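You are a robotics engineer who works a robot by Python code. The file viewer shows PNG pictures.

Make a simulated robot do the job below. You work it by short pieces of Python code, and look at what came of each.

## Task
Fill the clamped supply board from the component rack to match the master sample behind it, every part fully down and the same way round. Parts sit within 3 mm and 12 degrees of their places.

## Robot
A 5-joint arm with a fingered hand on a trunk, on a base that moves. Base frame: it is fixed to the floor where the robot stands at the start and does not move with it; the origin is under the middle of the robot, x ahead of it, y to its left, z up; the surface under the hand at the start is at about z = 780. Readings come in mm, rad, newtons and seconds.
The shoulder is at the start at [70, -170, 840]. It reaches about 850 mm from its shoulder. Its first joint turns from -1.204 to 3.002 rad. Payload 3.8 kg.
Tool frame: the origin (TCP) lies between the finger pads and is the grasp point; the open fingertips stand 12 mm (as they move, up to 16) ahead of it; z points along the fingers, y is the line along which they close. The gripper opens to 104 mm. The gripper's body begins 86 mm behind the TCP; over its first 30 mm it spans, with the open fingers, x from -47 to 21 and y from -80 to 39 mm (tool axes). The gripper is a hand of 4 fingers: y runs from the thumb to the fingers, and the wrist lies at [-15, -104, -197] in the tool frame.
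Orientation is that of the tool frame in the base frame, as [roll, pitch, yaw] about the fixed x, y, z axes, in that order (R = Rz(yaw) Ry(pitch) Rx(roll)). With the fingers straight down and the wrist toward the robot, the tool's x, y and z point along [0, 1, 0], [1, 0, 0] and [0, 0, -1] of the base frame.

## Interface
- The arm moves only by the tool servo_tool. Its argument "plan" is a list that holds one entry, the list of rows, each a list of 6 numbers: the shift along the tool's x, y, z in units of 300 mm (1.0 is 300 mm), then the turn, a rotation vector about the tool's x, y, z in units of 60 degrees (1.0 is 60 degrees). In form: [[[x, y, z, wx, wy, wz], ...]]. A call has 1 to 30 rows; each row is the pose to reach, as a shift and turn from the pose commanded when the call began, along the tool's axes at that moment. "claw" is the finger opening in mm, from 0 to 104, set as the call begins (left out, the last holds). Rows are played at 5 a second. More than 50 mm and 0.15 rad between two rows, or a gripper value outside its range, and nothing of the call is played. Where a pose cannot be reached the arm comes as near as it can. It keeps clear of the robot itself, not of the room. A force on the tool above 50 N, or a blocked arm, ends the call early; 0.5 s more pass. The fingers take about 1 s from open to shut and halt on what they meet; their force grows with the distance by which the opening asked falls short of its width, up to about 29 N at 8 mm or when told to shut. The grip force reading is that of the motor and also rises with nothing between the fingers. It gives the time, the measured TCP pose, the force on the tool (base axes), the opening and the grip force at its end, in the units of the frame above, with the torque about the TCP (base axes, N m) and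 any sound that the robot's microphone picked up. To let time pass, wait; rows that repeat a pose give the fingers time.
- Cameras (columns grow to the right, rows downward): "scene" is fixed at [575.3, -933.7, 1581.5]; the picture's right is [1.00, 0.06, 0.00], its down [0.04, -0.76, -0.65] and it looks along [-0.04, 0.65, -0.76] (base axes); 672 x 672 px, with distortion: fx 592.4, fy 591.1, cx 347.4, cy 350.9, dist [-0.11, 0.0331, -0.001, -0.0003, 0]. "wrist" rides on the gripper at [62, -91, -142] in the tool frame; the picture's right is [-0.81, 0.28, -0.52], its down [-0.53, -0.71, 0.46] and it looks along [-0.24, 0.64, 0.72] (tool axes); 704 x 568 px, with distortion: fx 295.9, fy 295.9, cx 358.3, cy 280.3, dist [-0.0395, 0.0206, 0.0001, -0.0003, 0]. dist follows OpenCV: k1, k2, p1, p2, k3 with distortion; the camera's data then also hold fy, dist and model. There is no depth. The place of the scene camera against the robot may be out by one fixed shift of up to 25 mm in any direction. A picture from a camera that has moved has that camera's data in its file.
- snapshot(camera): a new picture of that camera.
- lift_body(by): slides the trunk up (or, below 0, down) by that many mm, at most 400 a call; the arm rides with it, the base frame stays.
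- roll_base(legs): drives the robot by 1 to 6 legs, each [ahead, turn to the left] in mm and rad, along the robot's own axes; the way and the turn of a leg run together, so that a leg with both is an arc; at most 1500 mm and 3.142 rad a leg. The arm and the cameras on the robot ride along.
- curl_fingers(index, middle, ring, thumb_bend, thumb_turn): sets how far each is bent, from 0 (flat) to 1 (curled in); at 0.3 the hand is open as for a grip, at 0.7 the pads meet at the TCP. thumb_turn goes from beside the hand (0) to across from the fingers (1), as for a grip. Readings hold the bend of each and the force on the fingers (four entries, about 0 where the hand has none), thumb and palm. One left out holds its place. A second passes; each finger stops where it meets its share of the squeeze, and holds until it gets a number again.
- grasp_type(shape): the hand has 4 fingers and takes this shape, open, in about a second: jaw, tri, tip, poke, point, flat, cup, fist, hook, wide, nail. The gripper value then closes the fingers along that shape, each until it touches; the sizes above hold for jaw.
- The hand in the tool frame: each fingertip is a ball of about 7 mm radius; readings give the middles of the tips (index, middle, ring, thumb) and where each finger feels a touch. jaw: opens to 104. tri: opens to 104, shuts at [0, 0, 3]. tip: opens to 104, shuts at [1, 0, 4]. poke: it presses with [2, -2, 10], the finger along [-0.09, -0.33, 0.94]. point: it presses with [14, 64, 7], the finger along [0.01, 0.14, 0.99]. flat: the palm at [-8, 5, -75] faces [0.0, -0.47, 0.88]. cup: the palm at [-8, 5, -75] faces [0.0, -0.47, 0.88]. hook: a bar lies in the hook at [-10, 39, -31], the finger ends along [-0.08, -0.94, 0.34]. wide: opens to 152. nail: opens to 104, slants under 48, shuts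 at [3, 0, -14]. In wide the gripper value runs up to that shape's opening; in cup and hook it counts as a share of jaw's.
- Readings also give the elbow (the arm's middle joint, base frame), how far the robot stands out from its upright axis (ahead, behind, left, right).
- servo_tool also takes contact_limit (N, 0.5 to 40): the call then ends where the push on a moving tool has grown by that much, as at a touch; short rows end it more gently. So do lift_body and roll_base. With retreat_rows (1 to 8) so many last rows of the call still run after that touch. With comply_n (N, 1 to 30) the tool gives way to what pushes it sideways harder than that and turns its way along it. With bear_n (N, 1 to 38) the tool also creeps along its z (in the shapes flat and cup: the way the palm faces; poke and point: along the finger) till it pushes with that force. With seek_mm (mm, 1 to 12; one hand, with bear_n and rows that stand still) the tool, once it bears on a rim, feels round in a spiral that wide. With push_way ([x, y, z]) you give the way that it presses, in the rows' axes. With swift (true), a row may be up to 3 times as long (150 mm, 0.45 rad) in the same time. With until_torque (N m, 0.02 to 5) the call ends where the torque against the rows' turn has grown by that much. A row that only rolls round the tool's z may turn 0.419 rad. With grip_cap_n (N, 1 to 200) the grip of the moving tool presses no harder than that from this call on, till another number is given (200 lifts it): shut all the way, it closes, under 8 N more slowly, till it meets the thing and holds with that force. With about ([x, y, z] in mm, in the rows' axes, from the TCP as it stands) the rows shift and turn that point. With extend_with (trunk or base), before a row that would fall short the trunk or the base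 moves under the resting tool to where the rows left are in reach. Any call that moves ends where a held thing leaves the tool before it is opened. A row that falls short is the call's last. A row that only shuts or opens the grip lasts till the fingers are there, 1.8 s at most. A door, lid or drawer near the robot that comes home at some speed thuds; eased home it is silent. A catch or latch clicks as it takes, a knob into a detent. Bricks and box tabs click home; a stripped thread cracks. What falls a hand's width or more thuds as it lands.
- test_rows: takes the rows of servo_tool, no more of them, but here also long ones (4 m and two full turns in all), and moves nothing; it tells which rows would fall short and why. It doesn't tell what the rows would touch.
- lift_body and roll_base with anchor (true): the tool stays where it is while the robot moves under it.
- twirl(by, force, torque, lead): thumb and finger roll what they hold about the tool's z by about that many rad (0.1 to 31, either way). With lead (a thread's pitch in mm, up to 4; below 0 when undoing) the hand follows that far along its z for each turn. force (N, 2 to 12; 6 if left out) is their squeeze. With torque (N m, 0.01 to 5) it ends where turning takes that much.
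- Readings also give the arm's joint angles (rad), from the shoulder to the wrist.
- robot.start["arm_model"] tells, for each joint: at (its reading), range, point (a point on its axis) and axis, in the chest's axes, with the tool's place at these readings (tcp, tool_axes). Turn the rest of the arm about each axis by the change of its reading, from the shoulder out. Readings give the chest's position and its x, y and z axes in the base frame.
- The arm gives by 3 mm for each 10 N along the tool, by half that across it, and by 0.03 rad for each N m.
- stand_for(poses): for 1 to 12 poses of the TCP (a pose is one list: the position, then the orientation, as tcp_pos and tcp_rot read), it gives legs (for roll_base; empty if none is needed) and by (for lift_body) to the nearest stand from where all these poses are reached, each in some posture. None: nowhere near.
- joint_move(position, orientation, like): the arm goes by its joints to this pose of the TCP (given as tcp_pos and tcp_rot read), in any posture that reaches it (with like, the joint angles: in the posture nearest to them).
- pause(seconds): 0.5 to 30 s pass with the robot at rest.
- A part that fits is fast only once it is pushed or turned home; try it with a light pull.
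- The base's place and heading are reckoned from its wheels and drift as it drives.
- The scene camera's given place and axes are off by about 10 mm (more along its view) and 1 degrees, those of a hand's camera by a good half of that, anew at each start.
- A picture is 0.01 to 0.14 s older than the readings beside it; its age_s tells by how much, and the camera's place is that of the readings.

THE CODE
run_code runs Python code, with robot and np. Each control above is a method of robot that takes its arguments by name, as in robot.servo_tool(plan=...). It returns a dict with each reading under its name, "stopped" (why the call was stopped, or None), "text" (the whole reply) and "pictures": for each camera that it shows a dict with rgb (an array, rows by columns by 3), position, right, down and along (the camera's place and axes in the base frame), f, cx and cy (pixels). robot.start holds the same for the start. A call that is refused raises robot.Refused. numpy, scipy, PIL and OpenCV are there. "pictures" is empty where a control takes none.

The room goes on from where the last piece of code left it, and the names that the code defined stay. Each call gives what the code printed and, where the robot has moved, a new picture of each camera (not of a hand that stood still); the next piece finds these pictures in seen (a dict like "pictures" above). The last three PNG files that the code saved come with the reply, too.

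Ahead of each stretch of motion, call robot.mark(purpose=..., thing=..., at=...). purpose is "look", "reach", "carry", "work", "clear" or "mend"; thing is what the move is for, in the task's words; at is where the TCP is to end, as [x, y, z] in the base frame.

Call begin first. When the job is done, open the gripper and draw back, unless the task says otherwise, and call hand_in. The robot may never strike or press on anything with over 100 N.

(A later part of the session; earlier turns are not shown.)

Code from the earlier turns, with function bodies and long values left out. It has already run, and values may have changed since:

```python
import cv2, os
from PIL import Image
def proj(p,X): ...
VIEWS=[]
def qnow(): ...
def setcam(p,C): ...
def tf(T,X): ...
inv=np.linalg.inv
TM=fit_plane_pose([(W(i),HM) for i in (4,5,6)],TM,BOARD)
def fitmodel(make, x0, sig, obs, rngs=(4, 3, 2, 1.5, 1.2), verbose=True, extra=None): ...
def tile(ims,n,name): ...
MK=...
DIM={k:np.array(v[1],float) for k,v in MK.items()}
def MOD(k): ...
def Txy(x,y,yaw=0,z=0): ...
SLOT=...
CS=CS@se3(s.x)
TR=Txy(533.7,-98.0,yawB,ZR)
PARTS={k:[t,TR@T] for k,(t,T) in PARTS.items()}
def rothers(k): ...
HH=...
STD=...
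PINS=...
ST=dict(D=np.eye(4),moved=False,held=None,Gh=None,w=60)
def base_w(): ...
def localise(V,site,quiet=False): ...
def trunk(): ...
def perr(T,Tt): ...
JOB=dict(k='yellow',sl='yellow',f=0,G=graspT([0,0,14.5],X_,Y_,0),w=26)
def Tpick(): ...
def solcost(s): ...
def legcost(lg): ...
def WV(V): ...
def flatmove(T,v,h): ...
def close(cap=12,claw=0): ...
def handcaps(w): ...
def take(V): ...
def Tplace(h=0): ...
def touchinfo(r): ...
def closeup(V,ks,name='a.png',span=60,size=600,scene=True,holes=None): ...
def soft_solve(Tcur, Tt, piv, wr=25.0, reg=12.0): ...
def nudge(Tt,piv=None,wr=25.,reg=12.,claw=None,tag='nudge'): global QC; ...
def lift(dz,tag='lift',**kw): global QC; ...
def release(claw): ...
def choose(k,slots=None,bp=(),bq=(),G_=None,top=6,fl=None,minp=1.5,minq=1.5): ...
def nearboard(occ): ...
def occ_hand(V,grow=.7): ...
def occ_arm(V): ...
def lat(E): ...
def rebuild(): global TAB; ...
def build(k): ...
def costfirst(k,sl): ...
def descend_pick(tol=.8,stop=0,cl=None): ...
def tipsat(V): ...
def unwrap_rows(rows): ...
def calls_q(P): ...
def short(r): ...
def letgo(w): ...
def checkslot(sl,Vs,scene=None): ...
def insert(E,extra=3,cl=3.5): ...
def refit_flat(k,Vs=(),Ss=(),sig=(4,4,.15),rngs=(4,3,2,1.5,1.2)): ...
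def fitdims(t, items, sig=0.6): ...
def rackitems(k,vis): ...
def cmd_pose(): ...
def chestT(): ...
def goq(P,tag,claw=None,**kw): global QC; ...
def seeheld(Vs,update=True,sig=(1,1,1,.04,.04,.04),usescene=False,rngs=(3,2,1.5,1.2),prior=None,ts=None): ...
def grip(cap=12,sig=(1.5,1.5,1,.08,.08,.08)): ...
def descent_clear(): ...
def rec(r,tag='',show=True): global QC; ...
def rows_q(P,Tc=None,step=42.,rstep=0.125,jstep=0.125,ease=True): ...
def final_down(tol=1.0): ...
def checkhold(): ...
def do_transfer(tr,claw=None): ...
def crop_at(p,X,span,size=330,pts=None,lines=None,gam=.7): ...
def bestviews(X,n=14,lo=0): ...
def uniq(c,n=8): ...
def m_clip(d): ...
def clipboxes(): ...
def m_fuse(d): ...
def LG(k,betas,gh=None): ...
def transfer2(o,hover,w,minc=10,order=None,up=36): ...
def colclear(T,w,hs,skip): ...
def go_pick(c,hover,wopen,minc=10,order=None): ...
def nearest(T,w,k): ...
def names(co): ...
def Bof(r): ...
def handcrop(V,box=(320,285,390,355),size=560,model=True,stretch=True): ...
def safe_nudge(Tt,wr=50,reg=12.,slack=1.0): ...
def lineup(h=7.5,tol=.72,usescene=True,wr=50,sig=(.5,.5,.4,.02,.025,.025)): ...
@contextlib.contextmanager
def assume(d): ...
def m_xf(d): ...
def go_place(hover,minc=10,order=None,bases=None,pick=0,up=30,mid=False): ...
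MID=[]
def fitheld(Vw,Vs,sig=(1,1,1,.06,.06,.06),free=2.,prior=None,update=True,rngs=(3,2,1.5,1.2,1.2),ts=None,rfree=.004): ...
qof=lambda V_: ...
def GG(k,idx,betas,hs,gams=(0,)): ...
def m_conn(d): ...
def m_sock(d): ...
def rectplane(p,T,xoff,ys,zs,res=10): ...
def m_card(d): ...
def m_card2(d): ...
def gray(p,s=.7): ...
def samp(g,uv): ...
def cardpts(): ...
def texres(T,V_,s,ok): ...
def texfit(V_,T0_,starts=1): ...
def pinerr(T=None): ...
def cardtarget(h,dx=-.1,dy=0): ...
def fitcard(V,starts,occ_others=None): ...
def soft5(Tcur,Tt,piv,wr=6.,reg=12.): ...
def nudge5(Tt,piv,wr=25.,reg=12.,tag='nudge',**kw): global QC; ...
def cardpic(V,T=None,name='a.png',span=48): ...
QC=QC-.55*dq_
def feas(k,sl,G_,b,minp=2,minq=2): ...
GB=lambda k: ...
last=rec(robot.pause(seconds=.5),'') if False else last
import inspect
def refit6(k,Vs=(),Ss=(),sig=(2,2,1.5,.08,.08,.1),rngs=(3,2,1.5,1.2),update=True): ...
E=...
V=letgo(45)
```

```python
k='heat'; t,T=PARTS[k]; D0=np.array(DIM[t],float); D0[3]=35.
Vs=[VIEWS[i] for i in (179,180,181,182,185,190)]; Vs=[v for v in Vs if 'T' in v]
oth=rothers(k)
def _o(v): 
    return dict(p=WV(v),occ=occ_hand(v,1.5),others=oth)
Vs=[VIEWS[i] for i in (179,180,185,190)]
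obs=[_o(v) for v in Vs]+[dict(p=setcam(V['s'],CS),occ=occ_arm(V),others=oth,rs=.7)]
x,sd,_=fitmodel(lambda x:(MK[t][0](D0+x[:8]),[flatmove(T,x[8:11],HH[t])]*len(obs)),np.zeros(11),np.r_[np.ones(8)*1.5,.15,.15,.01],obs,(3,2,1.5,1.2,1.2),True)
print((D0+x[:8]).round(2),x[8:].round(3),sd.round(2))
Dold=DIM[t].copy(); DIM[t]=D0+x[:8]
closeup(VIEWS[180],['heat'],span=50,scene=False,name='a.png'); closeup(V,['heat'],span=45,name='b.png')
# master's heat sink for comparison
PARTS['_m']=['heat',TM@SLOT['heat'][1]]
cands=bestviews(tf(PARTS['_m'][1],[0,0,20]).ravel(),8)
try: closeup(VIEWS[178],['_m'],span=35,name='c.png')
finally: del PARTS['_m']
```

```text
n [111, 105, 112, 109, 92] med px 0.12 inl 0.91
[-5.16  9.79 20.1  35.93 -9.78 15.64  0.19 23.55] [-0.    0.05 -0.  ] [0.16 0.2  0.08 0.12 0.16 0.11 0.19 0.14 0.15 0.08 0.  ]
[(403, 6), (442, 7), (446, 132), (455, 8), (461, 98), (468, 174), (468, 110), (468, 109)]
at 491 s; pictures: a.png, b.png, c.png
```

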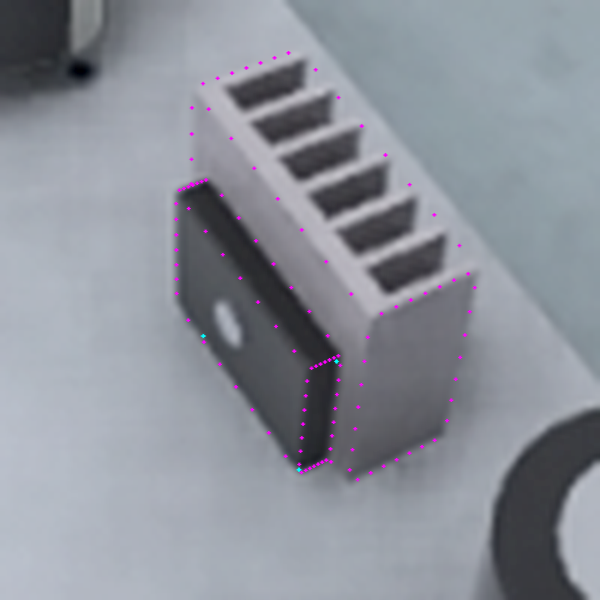

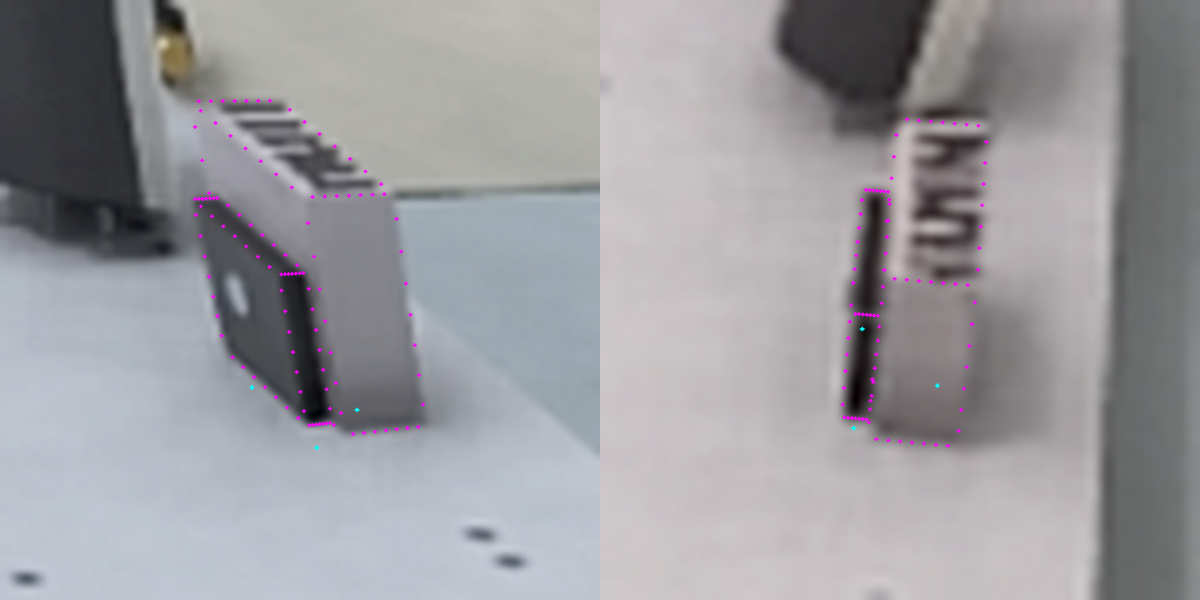

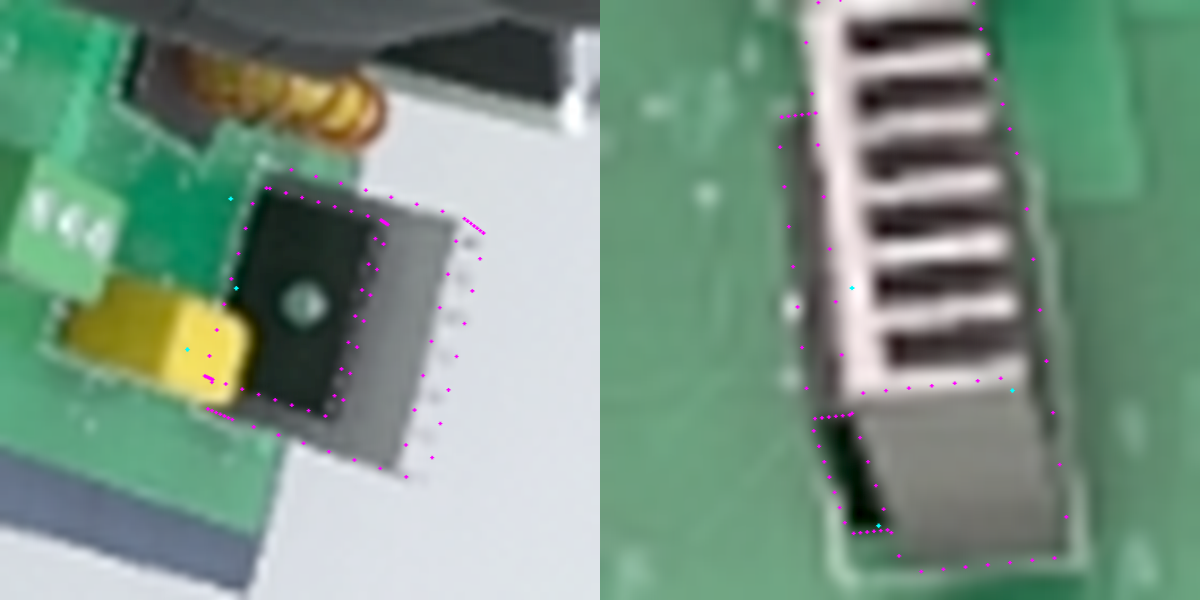

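```python
HH['heat']=18; STD['heat']=[(np.array([0.,1,0]),40,28,2.0)]
ch=choose('heat',['heat'],G_=GG('heat',(0,),(15,22,30),(28,)),top=8)
for up in (50,70):
    for od in ('ab','ba'):
        try:
            tr=transfer2(ch[0]['o'],45,52,15,od,up); print('   ->',od,up,tr['zt'],tr['down'])
        except Exception as e: print(od,up,e)
print(np.array(tr['P']).round(2)); print(trunk())
```

```text
0 c10.0 (0, 1, 22, 28, 0) heat f0 clr bigA 18.0 / pcb 20.0 | [  51. -143.] h39 [-0.73  2.08  2.04 -0.18  1.22] z1157 -> [  51. -143.] h6 [-0.89  1.87  1.21  0.97  0.53] z1154
1 c10.3 (0, 1, 15, 28, 0) heat f0 clr bigA 18.1 / pcb 20.0 | [  51. -143.] h39 [-0.75  2.12  1.95 -0.01  1.33] z1159 -> [  51. -143.] h9 [-0.96  1.88  1.1   1.08  0.61] z1162
2 c10.6 (0, 1, 30, 28, 0) heat f0 clr bigA 17.7 / pcb 20.0 | [  51. -143.] h39 [-0.69  2.03  2.14 -0.37  1.09] z1145 -> [  51. -143.] h3 [-0.8   1.84  1.31  0.88  0.44] z1139
transfer: trunk +52 to 1202, hover 45, order ab, clear (29.4, 'heat', 40) rows 8 max tcp z 903
   -> ab 50 1201.702678473703 0
transfer: trunk +52 to 1202, hover 45, order ba, clear (24.1, 'heat', 10) rows 8 max tcp z 903
   -> ba 50 1201.702678473703 0
transfer: trunk +70 to 1220, hover 63, order ab, clear (41.0, 'bigA', 41) rows 8 max tcp z 921
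   -> ab 70 1220.0 0
transfer: trunk +70 to 1220, hover 63, order ba, clear (41.0, 'bigA', 41) rows 8 max tcp z 921
   -> ba 70 1220.0 0
[[-0.78  1.99  1.66  0.46  1.93]
 [-0.78  2.    1.7   0.41  1.86]
 [-0.77  2.01  1.73  0.35  1.79]
 [-0.76  2.02  1.77  0.29  1.72]
 [-0.75  2.03  1.8   0.23  1.65]
 [-0.75  2.04  1.84  0.16  1.58]
 [-0.74  2.05  1.88  0.09  1.51]
 [-0.74  2.05  1.92  0.02  1.44]
 [-0.73  2.06  1.96 -0.04  1.37]
 [-0.73  2.07  2.   -0.11  1.3 ]
 [-0.73  2.08  2.04 -0.18  1.22]]
1150.0
at 491 s; pictures: none, as the robot has not moved
```

```python
transfer2.__defaults__=(10,None,58)
try:
    V=go_pick(ch[0],50,52,15,'ab')
    checkslot('cap2',[],[V]); refit6('heat',[V],[V],update=False); print(perr(ST['T'],Tpick()))
    closeup(V,['heat'],span=70)
except Exception as e:
    print('ERR',e); print(last['text'][:600]); print(qnow(),QC,trunk(),base_w())
```

```text
transfer: trunk +58 to 1208, hover 51, order ab, clear (33.1, 'bigA', 41) rows 8 max tcp z 909
lift t=492 tcp=[542.8, -449.1, 901.7] F=[-0.3, 0.1, 0.6] w=44.3
arm t=494 tcp=[566.1, -417.6, 909.2] F=[-0.1, 0.3, -0.9] w=51.0
roll t=496 tcp=[636.5, -95.3, 909.8] F=[0.2, -0.2, -0.1] w=50.9
view 191 hover heat
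loc: rack 18 board 0 med 0.09 px; shift [-0.4  9.3  0.2] rot [-0.01  0.01  0.8 ] tcp [641.7 -97.9 909.8]
err mm [ 1.16  5.91 52.12] deg [-0.15  0.28  0.07]
cap2 vs master place: mm [-0.2  0.5  0. ] deg [ 1.3  0.  -2.8] sd [1.  0.2 1.5]
heat moved mm [ 0.07 -0.03 -0.03] deg [-0.1  0.1 -0.2] sd [0.13 0.13 0.25]
err mm [ 1.16  5.91 52.12] deg [-0.15  0.28  0.07]
at 496 s; pictures: scene, wrist, a.png
```

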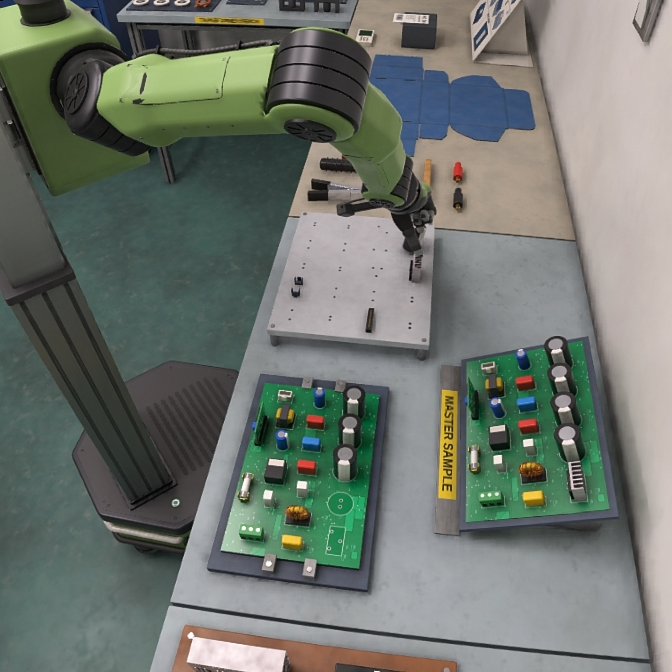

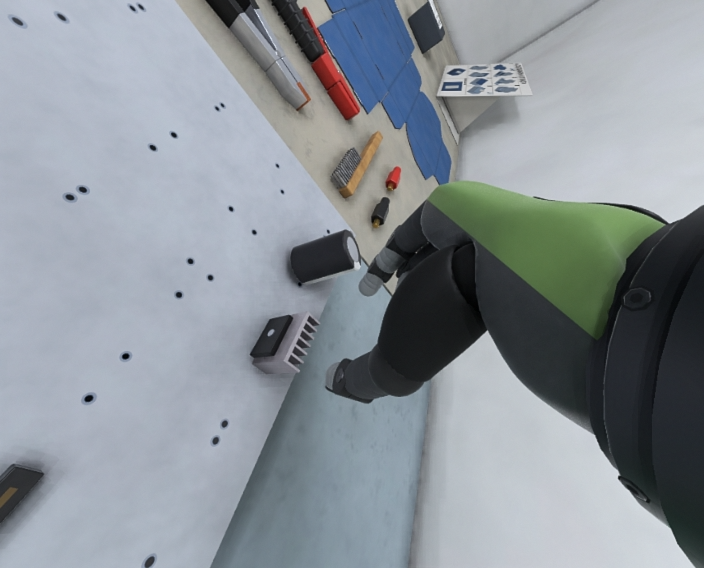

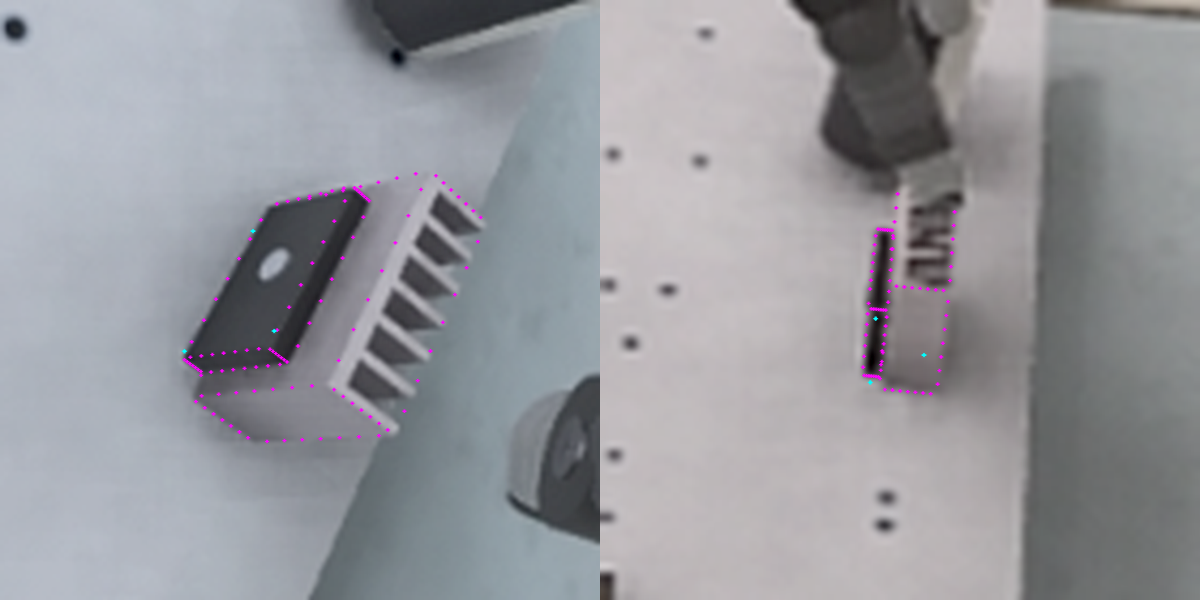

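```python
print({k:round(float(v),1) for k,v in colclear(Tpick(),51,np.arange(0,55,5),[]).items() if v<30})
V=descend_pick(stop=0,cl=3)
e=ST['T'][:3,3]-Tpick()[:3,3]
if not last['stopped'] and np.abs(e).max()<1.8:
    V=grip(16); print(last['finger forces'],last['gripper_width'])
closeup(V,['heat'],span=90)
```

```text
{'table': 20.0, 'rack': 20.0, 'heat': 4.9, 'bigA': 16.4}
nudge dq [-7.0, -32.4, 1.1, -8.4, -33.5] got [-8.0, -30.0, -2.0, 0.0, -29.0] dz -45.4 F [-0.4, 0.2, -0.5] 
down t=500 tcp=[634.6, -103.0, 858.5] F=[-0.2, -0.1, 0.5] w=50.9
view 192 at heat
loc: rack 14 board 0 med 0.10 px; shift [-0.4 -0.1 -0.7] rot [ 0.06 -0.04 -0.04] tcp [ 640.2 -105.1  858.4]
err mm [-0.32 -1.33  0.75] deg [-0.07  0.3   0.05]
   tips in part frame [[2.4, 32.0, 28.4], [2.3, -35.4, 29.3]] above rack [28.4 29.3] ff [0.0, 0.0, 0.0, 0.0, 0.0, 0.0]
close t=501 tcp=[634.5, -102.9, 858.6] F=[-0.1, 0.7, -0.5] w=33.1 EX {'mean force': [0.17, 0.71, -0.14]}
   tips [1.1, 23.6, 3.1] [1.0, -25.1, 2.9] ff [15.1, 0.1, 0.1, 0.0, 14.0, 0.1] bend [0.56, 0.97, 0.98, 0.58, 1.0]
view 193 grip heat
   n [93, 33] med px 0.10 inl 0.91
   in hand moved [ 0.15 -1.23 -0.27] [-0.7 -0.4  0.4] sd [0.14 0.24 0.33] [0.5 0.4 0.3] gap [-0.89  0.19]
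   tips in part frame [[0.9, 23.9, 28.3], [1.1, -24.8, 29.3]] above rack [28.8 29.1] ff [15.1, 0.1, 0.1, 0.0, 14.0, 0.1]
[15.1, 0.1, 0.1, 0.0, 14.0, 0.1] 33.1
at 501 s; pictures: scene, wrist, a.png
```

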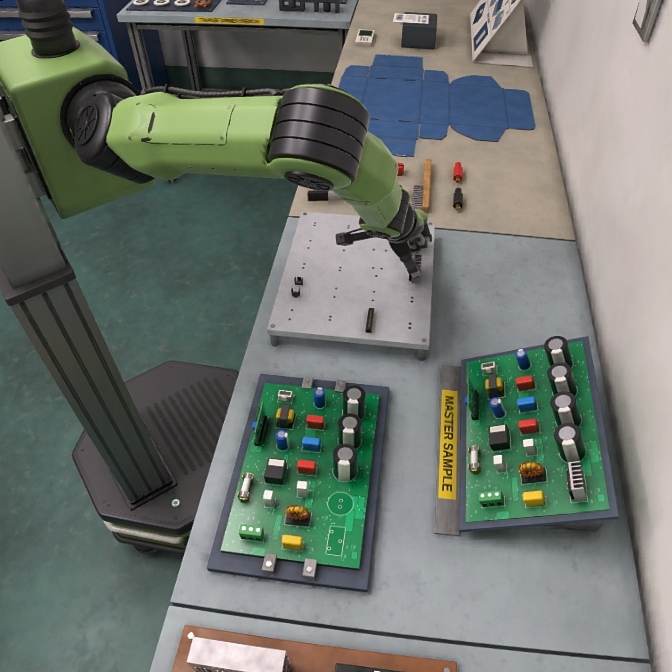

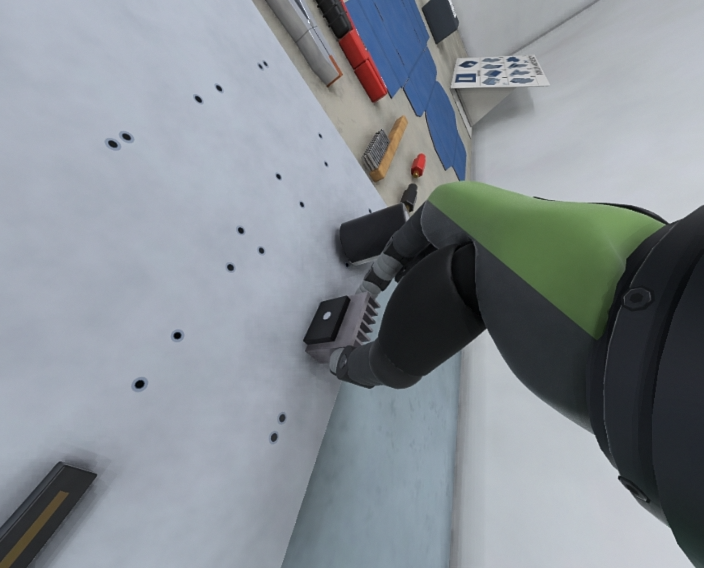

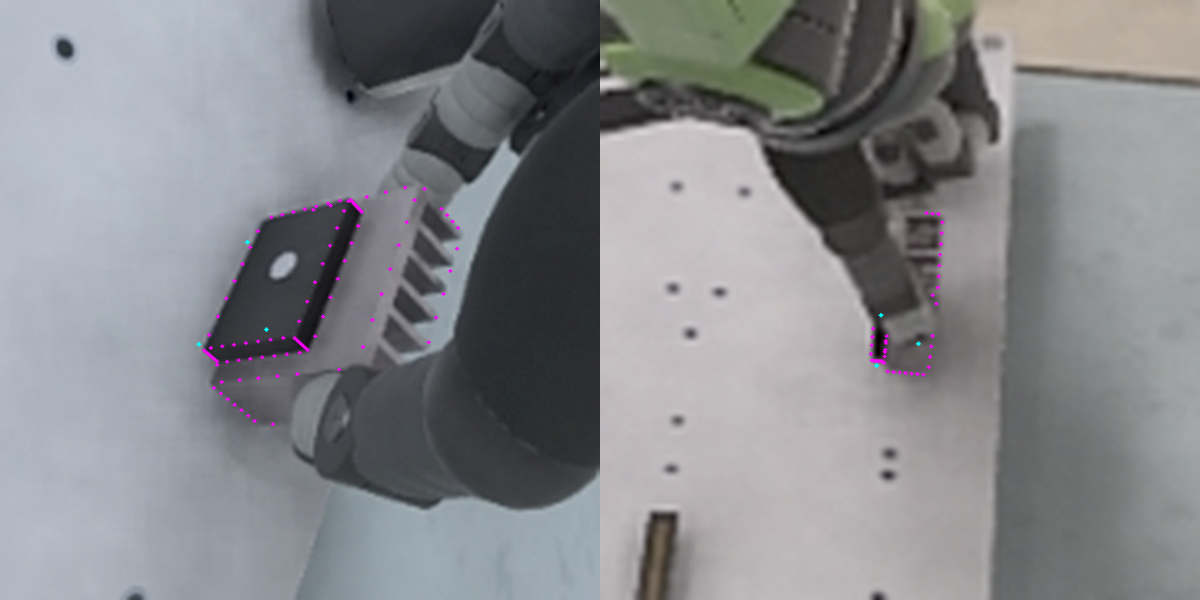

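```python
JOB['ts']=1.5
try:
    V=go_place(26,14,None,up=45,mid=True)
    seeheld([V],True,usescene=True,sig=(1,1,1,.05,.05,.05)); E=pinerr(); tipsat(V)
    PARTS['heat'][1]=ST['T']@inv(ST['Gh'])
    closeup(V,['heat'],span=90,holes=True)
except Exception as e:
    print('ERR',e); print(last['text'][:600]); print(qnow(),QC,trunk(),base_w())
```

```text
0 c5.2 base [  50. -142.] h6 q [-0.9   1.88  1.2   0.97  0.54] z1155 dq0.055 dz16 [[0.0, -0.58]]
1 c5.4 base [  50. -142.] h9 q [-0.93  1.81  1.17  0.96  0.5 ] z1180 dq0.054 dz15 [[0.0, -0.53]]
transfer: trunk +65 to 1230, hover 75, order ba, clear (20.5, 'bigT', 25) rows 11 max tcp z 924
   column {'table': 20.0, 'rack': 20.0}
lift t=503 tcp=[634.9, -103.7, 922.3] F=[1.0, 0.2, -0.4] w=33.2
view 194 mid lifted
roll t=505 tcp=[561.5, -423.5, 922.0] F=[0.6, 0.0, -0.5] w=33.1
view 195 mid turned
arm t=507 tcp=[536.5, -611.6, 906.6] F=[0.1, 0.2, 0.3] w=33.1
view 196 mid high
lower t=509 tcp=[536.9, -611.6, 860.1] F=[-0.1, -0.2, -0.2] w=33.1
view 197 hover slot heat
loc: rack 2 board 94 med 0.08 px; shift [-6.8 -6.7 -0.9] rot [-0.02 -0.   -0.84] tcp [ 537.2 -620.1  859.3]
   n [88, 8] med px 0.14 inl 0.85
   in hand moved [ 0.13 -0.19 -0.16] [0.4 0.1 0. ] sd [0.15 0.27 0.37] [0.6 0.5 0.3] gap [-0.71 -0.09]
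   pins off (slot frame) [[2.3, -1.42, 27.12], [2.24, -1.49, 27.23], [2.17, -1.42, 27.44]] tilt/yaw [-0.7  0.2 -0.3]
   tips in part frame [[1.0, 24.0, 28.3], [2.4, -24.6, 28.8]] above rack [29.2 30.2] ff [15.0, 0.1, 0.1, 0.0, 14.9, 0.0]
at 509 s; pictures: scene, wrist, a.png
```

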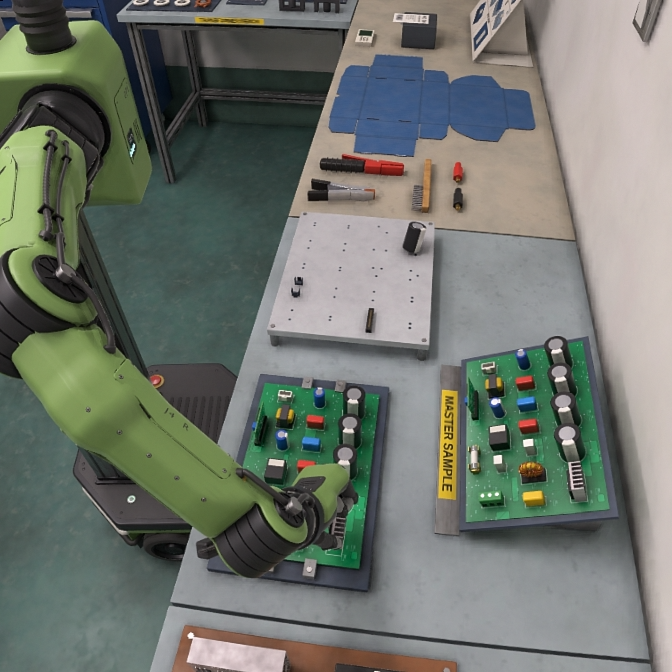

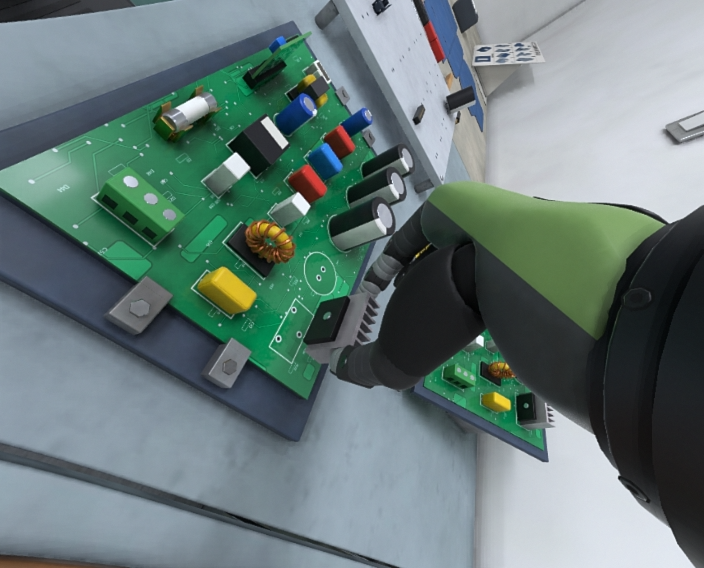

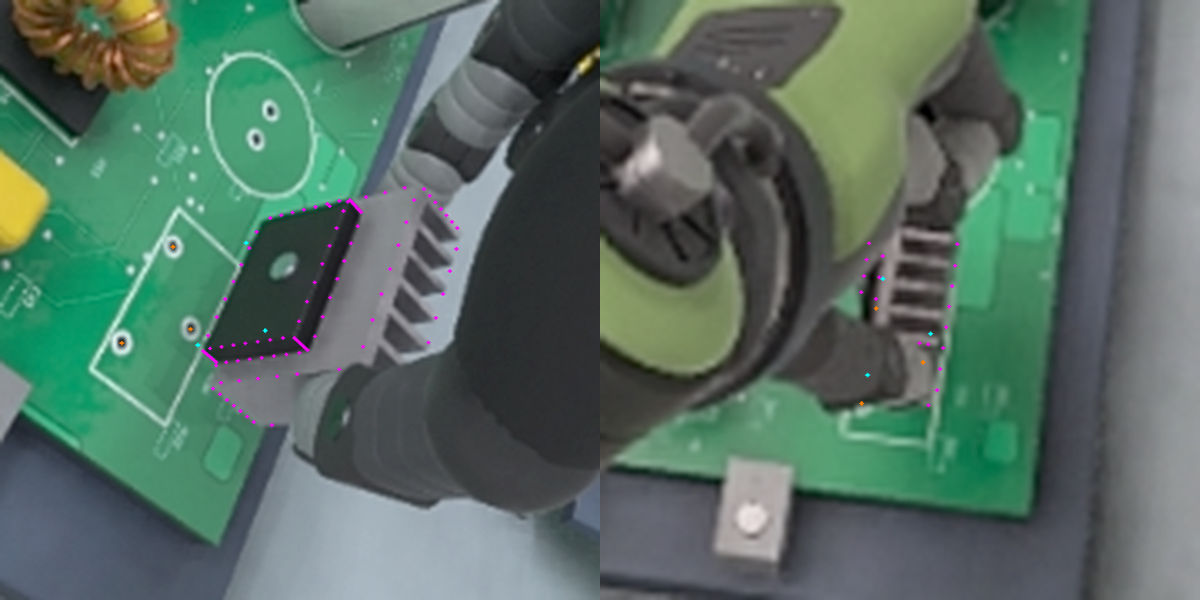

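```python
Vm=MID[0]; STs=dict(ST); Tk=ST['T'].copy()
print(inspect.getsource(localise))
```

```text
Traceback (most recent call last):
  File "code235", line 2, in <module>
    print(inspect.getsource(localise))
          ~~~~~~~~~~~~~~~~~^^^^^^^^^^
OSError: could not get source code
at 509 s; pictures: none, as the robot has not moved
```

```python
Vm=MID[0]; p=WV(Vm)
P=tf(TR@Txy(106,0,0),[(a,b,0) for a,b in PINS['heat']]); u=proj(p,P); c=u.mean(0).astype(int); sp=40
im=np.array(Image.fromarray(p['rgb']).crop((c[0]-sp,c[1]-sp,c[0]+sp,c[1]+sp)).resize((640,640),Image.LANCZOS))
for q_ in u: cv2.circle(im,tuple((((q_+.5-(c-sp))*8-.5)*16).astype(int).tolist()),32,(255,128,0),-1,cv2.LINE_AA,4)
p=setcam(V['s'],CS); u=proj(p,P); c=u.mean(0).astype(int); sp=20
im2=np.array(Image.fromarray(p['rgb']).crop((c[0]-sp,c[1]-sp,c[0]+sp,c[1]+sp)).resize((640,640),Image.LANCZOS))
for q_ in u: cv2.circle(im2,tuple((((q_+.5-(c-sp))*16-.5)*16).astype(int).tolist()),32,(255,128,0),-1,cv2.LINE_AA,4)
tile([im,im2],2,'a.png')
fitheld([V]+MID[:1],[MID[0],V],sig=(1,1,1,.05,.05,.05)); E=pinerr()
```

```text
n [86, 93, 35, 9] med px 0.23 inl 0.82
   moved [-0.24  0.09 -0.19] [ 0.4  0.6 -0.9] sd [0.14 0.26 0.36] [0.5 0.3 0.3] gap [-0.79 -0.7 ] view shifts [-0.7  0.  -0.1 -0.2 -0.4 -0.2]
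   pins off (slot frame) [[1.99, -1.82, 27.35], [2.07, -1.73, 27.46], [2.16, -1.81, 27.95]] tilt/yaw [-1.4  0.8  0.4]
at 509 s; pictures: a.png
```

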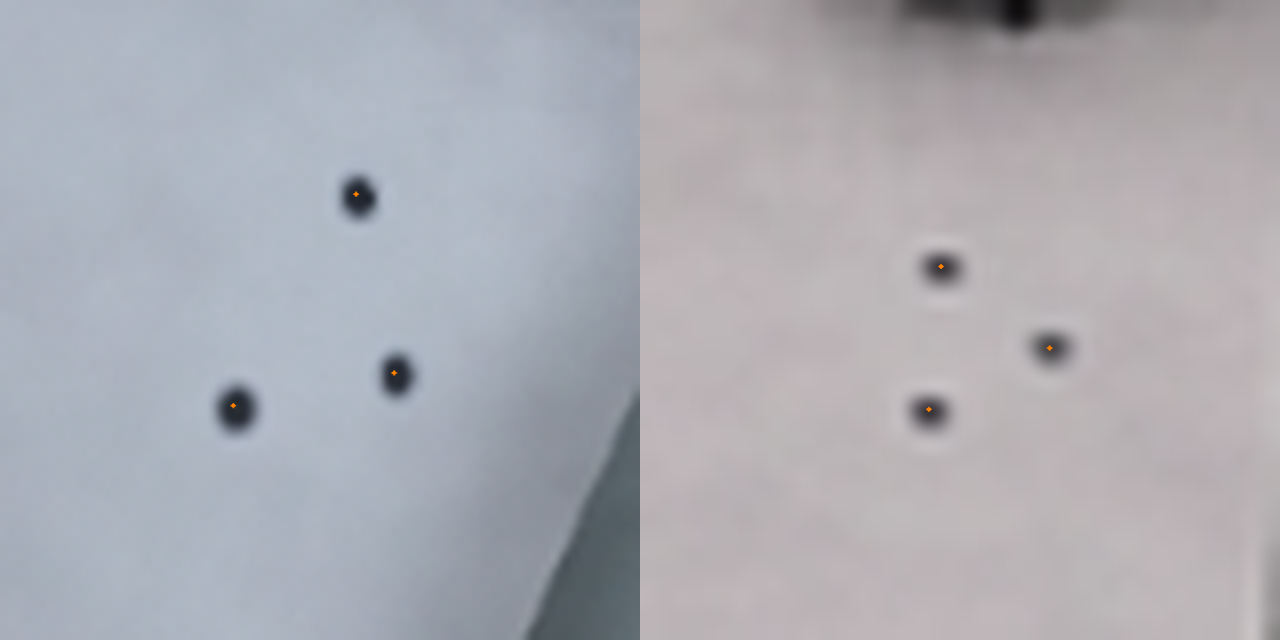

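```python
seeheld([V],True,usescene=True,sig=(1,1,1,.05,.05,.05)); E=pinerr()
V,E=lineup(sig=(.4,.4,.4,.015,.015,.015))
if lat(E)<.8:
    V,E=insert(E,extra=3,cl=4); print(last.get('heard'),last['stopped'],last['contact_force'])
PARTS['heat'][1]=ST['T']@inv(ST['Gh'])
closeup(V,['heat'],span=80,holes=True); tipsat(V)
```

```text
n [89, 8] med px 0.17 inl 0.84
   in hand moved [ 0.19 -0.09  0.14] [-0.3 -0.3  0.8] sd [0.15 0.27 0.37] [0.6 0.5 0.4] gap [-0.71 -0.09]
   pins off (slot frame) [[2.19, -1.5, 27.2], [2.13, -1.56, 27.28], [2.08, -1.5, 27.57]] tilt/yaw [-0.9  0.5 -0.3]
   descent clearance {}
nudge dq [7.3, -13.1, 2.3, 8.9, -10.0] got [7.0, -16.0, 0.0, 14.0, -14.0] dz -19.7 F [-0.1, -1.3, -0.8] 
down t=510 tcp=[533.8, -610.7, 838.9] F=[0.2, -0.3, -1.1] w=33.1
view 198 over heat
loc: rack 0 board 80 med 0.08 px; shift [ 0.4 -0.4 -0.4] rot [-0.03  0.01 -0.06] tcp [ 534.3 -619.1  839. ]
   n [88, 7] med px 0.17 inl 0.85
   in hand moved [0.03 0.04 0.03] [-0.1 -0.2  0.1] sd [0.12 0.2  0.28] [0.5 0.4 0.3] gap [-0.74 -0.06]
   pins off (slot frame) [[-0.5, -0.08, 7.01], [-0.48, -0.05, 7.02], [-0.45, -0.08, 6.93]] tilt/yaw [ 0.2 -0.2  0.1]
insert t=511 tcp=[535.3, -610.6, 831.3] F=[-0.8, -0.3, 1.7] w=33.2 STOPPED: the force on the tool changed by as much as was asked; the commanded p
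view 199 in heat
   pins off (slot frame) [[-0.02, 0.26, 0.07], [0.03, 0.31, 0.01], [0.07, 0.27, -0.11]] tilt/yaw [ 0.4 -0.1  0.2]
   n [65, 4] med px 0.27 inl 0.83
   in hand moved [-0.2  -0.01  0.28] [ 0.2  1.1 -0.3] sd [0.2  0.37 0.5 ] [0.8 0.8 0.4] gap [-0.73 -0.06]
None the force on the tool changed by as much as was asked; the commanded pose is now the measured one [-0.8, -0.3, 1.7]
   tips in part frame [[1.0, 24.0, 28.3], [2.4, -24.6, 28.7]] above rack [2.4 2.5] ff [15.7, 0.0, 0.1, 0.0, 15.6, 0.1]
at 511 s; pictures: scene, wrist, a.png
```

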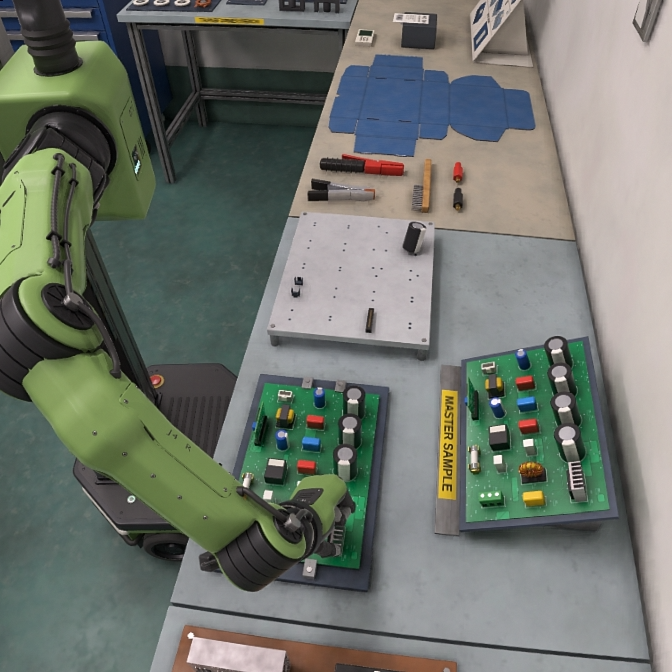

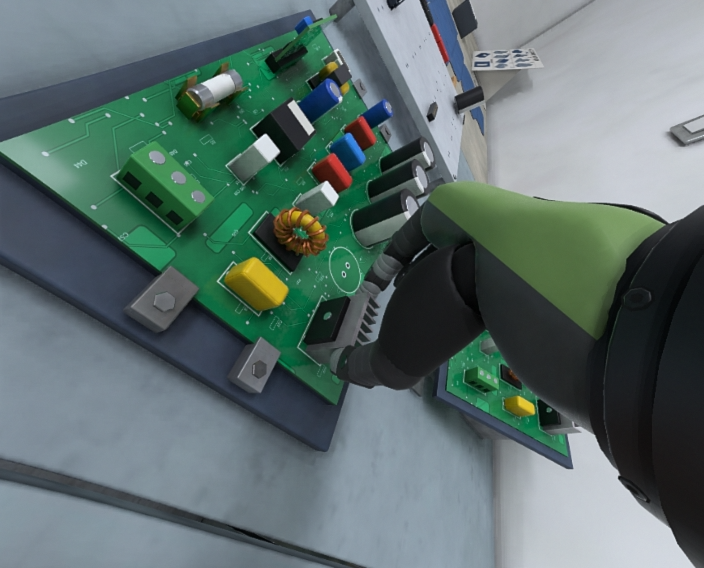

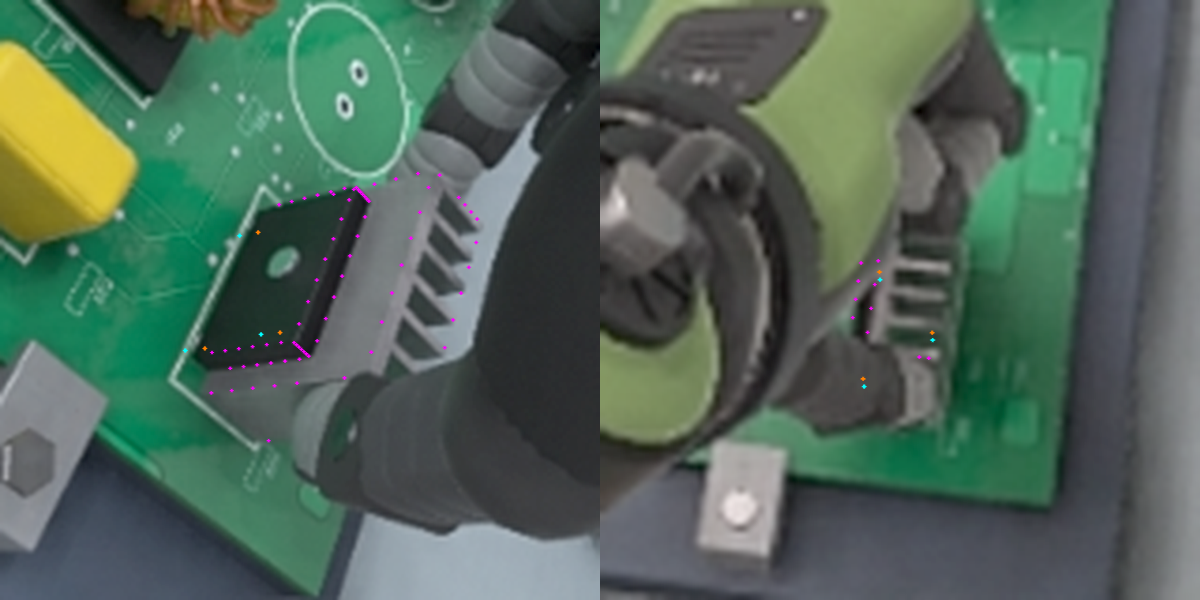

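```python
V=letgo(50)
refit6('bigA',[VIEWS[168],VIEWS[169],VIEWS[179],VIEWS[191]],[V],update=False)
refit6('bigA',[V],[V,VIEWS[198]],update=False)
ch=choose('bigA',['cap4'],G_=GG('bigA',range(4),(-20,0,15,30),(0,)),top=10)
closeup(V,['bigA'],span=45)
```

```text
open t=513 tcp=[534.9, -609.3, 830.3] F=[-0.3, 0.8, -0.9] w=50.0 EX {'mean force': [-0.22, 0.1, 0.73]}
view 200 released heat
heat vs master place: mm [ 0.3  0.2 -0. ] deg [0.1 0.4 0.5] sd [0.3 0.3 0.3]
bigA moved mm [-0.11  0.    0.1 ] deg [-0.5 -0.2  2. ] sd [0.04 0.03 0.05]
bigA moved mm [ 0.37 -0.33  0.16] deg [1.7 1.2 0.2] sd [0.25 0.38 0.19]
0 c11.5 (3, 1, -20, 0, 0) cap4 f0 clr table 20.0 / toroid 18.2 | [  51. -141.] h54 [-0.93  2.12  1.37  0.84  2.11] z1169 -> [  51. -141.] h9 [-0.87  1.81  1.29  0.76  1.78] z1183
1 c11.5 (3, 1, 0, 0, 0) cap4 f0 clr table 20.0 / toroid 18.5 | [  51. -141.] h48 [-0.96  2.35  1.61  0.38  1.99] z1200 -> [  51. -141.] h3 [-0.87  1.94  1.61  0.23  1.62] z1198
2 c11.6 (2, 1, -20, 0, 0) cap4 f0 clr table 20.0 / whiteL 18.8 | [  51. -141.] h45 [-0.9   2.34  1.66  0.31  2.56] z1173 -> [  51. -141.] h0 [-0.79  1.92  1.63  0.19  2.19] z1166
3 c12.9 (3, 1, 15, 0, 0) cap4 f0 clr table 20.0 / bigT 16.4 | [  51. -141.] h48 [-1.04  2.42  1.77 -0.03  1.87] z1243 -> [  51. -141.] h6 [-0.88  1.81  1.77 -0.18  1.37] z1234
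4 c17.2 (1, 1, 30, 0, 0) cap4 f0 clr table 20.0 / bigT 13.5 | [  51. -141.] h69 [-0.04  0.71  1.67 -1.78  0.6 ] z1329 -> [  51. -141.] h21 [-0.26  0.83  1.61 -1.41  0.97] z1338
5 c18.4 (2, 1, 30, 0, 0) cap4 f0 clr table 20.0 / whiteL 18.8 | [  51. -141.] h54 [ 0.07  0.49  1.78 -1.5  -0.07] z1324 -> [  51. -141.] h9 [-0.2   0.73  1.73 -1.04  0.37] z1323
6 c19.1 (1, 1, 15, 0, 0) cap4 f0 clr table 20.0 / bigT 18.0 | [  51. -141.] h57 [ 0.13  0.54  1.67 -1.68  0.5 ] z1331 -> [  51. -141.] h6 [-0.01  0.61  1.61 -1.26  0.71] z1336
at 513 s; pictures: scene, wrist, a.png
```

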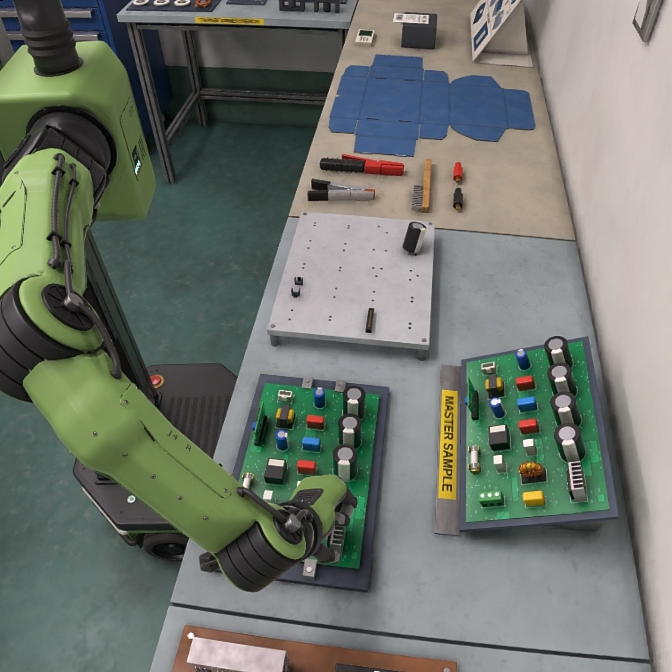

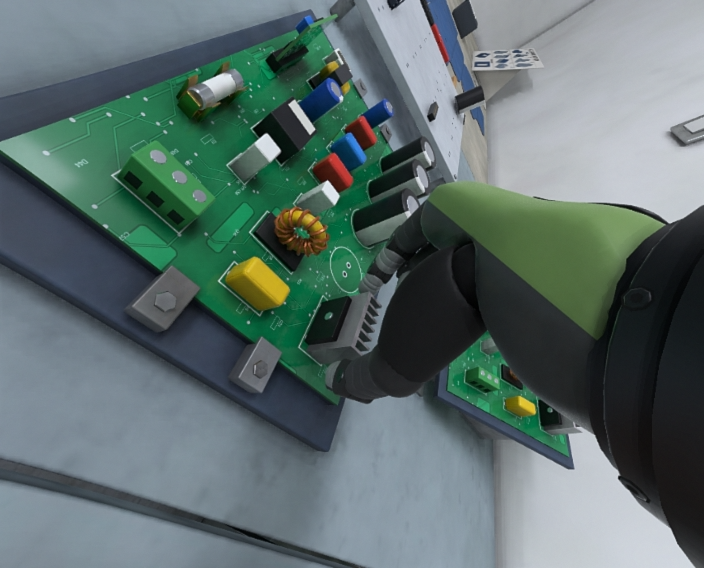

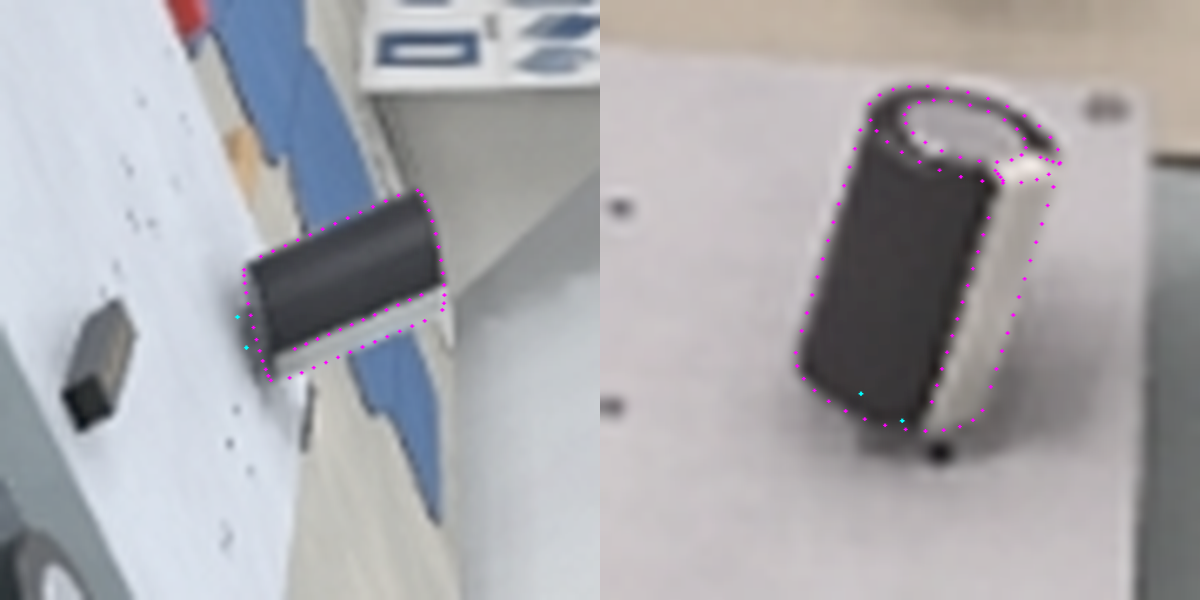

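```python
refit6('bigA',[VIEWS[168],VIEWS[169],VIEWS[179],VIEWS[191]],[V])
ch=choose('bigA',['cap4'],G_=GG('bigA',(2,3),(-20,-10),(0,)),top=4)
for up in (70,90,110):
    for od in ('ab','ba'):
        try:
            tr=transfer2(ch[0]['o'],55,50,15,od,up); print('   ->',od,up,tr['zt'],tr['down'])
        except Exception as e: print(od,up,e)
print(np.array(tr['P']).round(2)); print(trunk())
```

```text
bigA moved mm [-0.11  0.    0.1 ] deg [-0.5 -0.2  2. ] sd [0.04 0.03 0.05]
0 c11.3 (3, 1, -10, 0, 0) cap4 f0 clr table 20.0 / toroid 18.4 | [  51. -141.] h48 [-0.88  2.33  1.48  0.71  2.07] z1142 -> [  51. -141.] h0 [-0.8   2.05  1.5   0.53  1.8 ] z1136
1 c11.3 (3, 1, -20, 0, 0) cap4 f0 clr table 20.0 / toroid 18.2 | [  51. -141.] h54 [-0.92  2.14  1.35  0.89  2.1 ] z1161 -> [  51. -141.] h6 [-0.84  1.89  1.32  0.77  1.83] z1156
2 c11.5 (2, 1, -20, 0, 0) cap4 f0 clr table 20.0 / whiteL 18.8 | [  51. -141.] h45 [-0.89  2.34  1.64  0.36  2.54] z1167 -> [  51. -141.] h0 [-0.79  1.92  1.63  0.19  2.19] z1166
3 c13.1 (2, 1, -10, 0, 0) cap4 f0 clr table 20.0 / whiteL 18.8 | [  51. -141.] h45 [-1.01  2.45  1.67  0.16  2.51] z1216 -> [  51. -141.] h3 [-0.88  1.9   1.69 -0.05  2.09] z1212
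transfer: trunk +70 to 1221, hover 79, order ab, clear (53.3, 'bigA', 40) rows 14 max tcp z 953
   -> ab 70 1221.1 23.608445468639047
transfer: trunk +70 to 1221, hover 79, order ba, clear (27.8, 'master', 8) rows 14 max tcp z 953
   -> ba 70 1221.1 23.608445468639047
transfer: trunk +90 to 1241, hover 99, order ab, clear (73.0, 'bigA', 40) rows 14 max tcp z 973
   -> ab 90 1241.1 43.60844546863905
transfer: trunk +90 to 1241, hover 99, order ba, clear (45.6, 'master', 8) rows 14 max tcp z 973
   -> ba 90 1241.1 43.60844546863905
transfer: trunk +110 to 1261, hover 119, order ab, clear (94.7, 'bigT', 6) rows 14 max tcp z 993
   -> ab 110 1261.1 63.60844546863905
transfer: trunk +110 to 1261, hover 119, order ba, clear (63.5, 'master', 8) rows 14 max tcp z 993
   -> ba 110 1261.1 63.60844546863905
[[-0.89  1.87  1.19  1.    0.53]
 [-0.89  1.92  1.22  0.97  0.69]
 [-0.89  1.96  1.26  0.94  0.84]
 [-0.89  2.01  1.29  0.91  1.  ]
 [-0.89  2.05  1.32  0.87  1.15]
 [-0.89  2.1   1.35  0.84  1.31]
 [-0.89  2.14  1.38  0.81  1.46]
 [-0.88  2.19  1.41  0.79  1.61]
 [-0.88  2.24  1.44  0.76  1.77]
 [-0.88  2.28  1.46  0.74  1.92]
 [-0.88  2.33  1.48  0.71  2.07]]
1151.1
at 513 s; pictures: none, as the robot has not moved
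```

```python
transfer2.__defaults__=(10,None,66)
try:
    V=go_pick(ch[1],55,50,25,'ab')
    checkslot('heat',[],[V]); refit6('bigA',[V],[V],sig=(.5,.5,.5,.02,.02,.03)); print(perr(ST['T'],Tpick()))
    closeup(V,['bigA'],span=70)
except Exception as e:
    print('ERR',e); print(last['text'][:600]); print(qnow(),QC,trunk(),base_w())
```

```text
transfer: trunk +66 to 1217, hover 57, order ab, clear (32.5, 'bigA', 40) rows 14 max tcp z 931
lift t=514 tcp=[534.6, -611.1, 896.0] F=[0.1, 0.2, 0.2] w=50.2
arm t=518 tcp=[534.1, -491.3, 933.8] F=[-0.4, -0.1, 0.2] w=50.2
roll t=520 tcp=[636.4, -8.6, 931.6] F=[-0.7, 0.5, 0.1] w=50.2
view 201 hover bigA
loc: rack 17 board 0 med 0.07 px; shift [-2.8 13.   0.9] rot [-0.03  0.03  1.22] tcp [640.7  -5.9 932.4]
err mm [-1.89 16.18 58.2 ] deg [-0.07 -0.04  1.54]
heat vs master place: mm [0.4 0.4 0.3] deg [ 0.9  0.3 -0. ] sd [0.2 0.7 1.7]
bigA moved mm [-0.05  0.26 -0.23] deg [ 0.8  0.2 -1. ] sd [0.19 0.29 0.23]
err mm [-1.85 16.27 58.4 ] deg [-0.59  0.52  2.53]
at 520 s; pictures: scene, wrist, a.png
```

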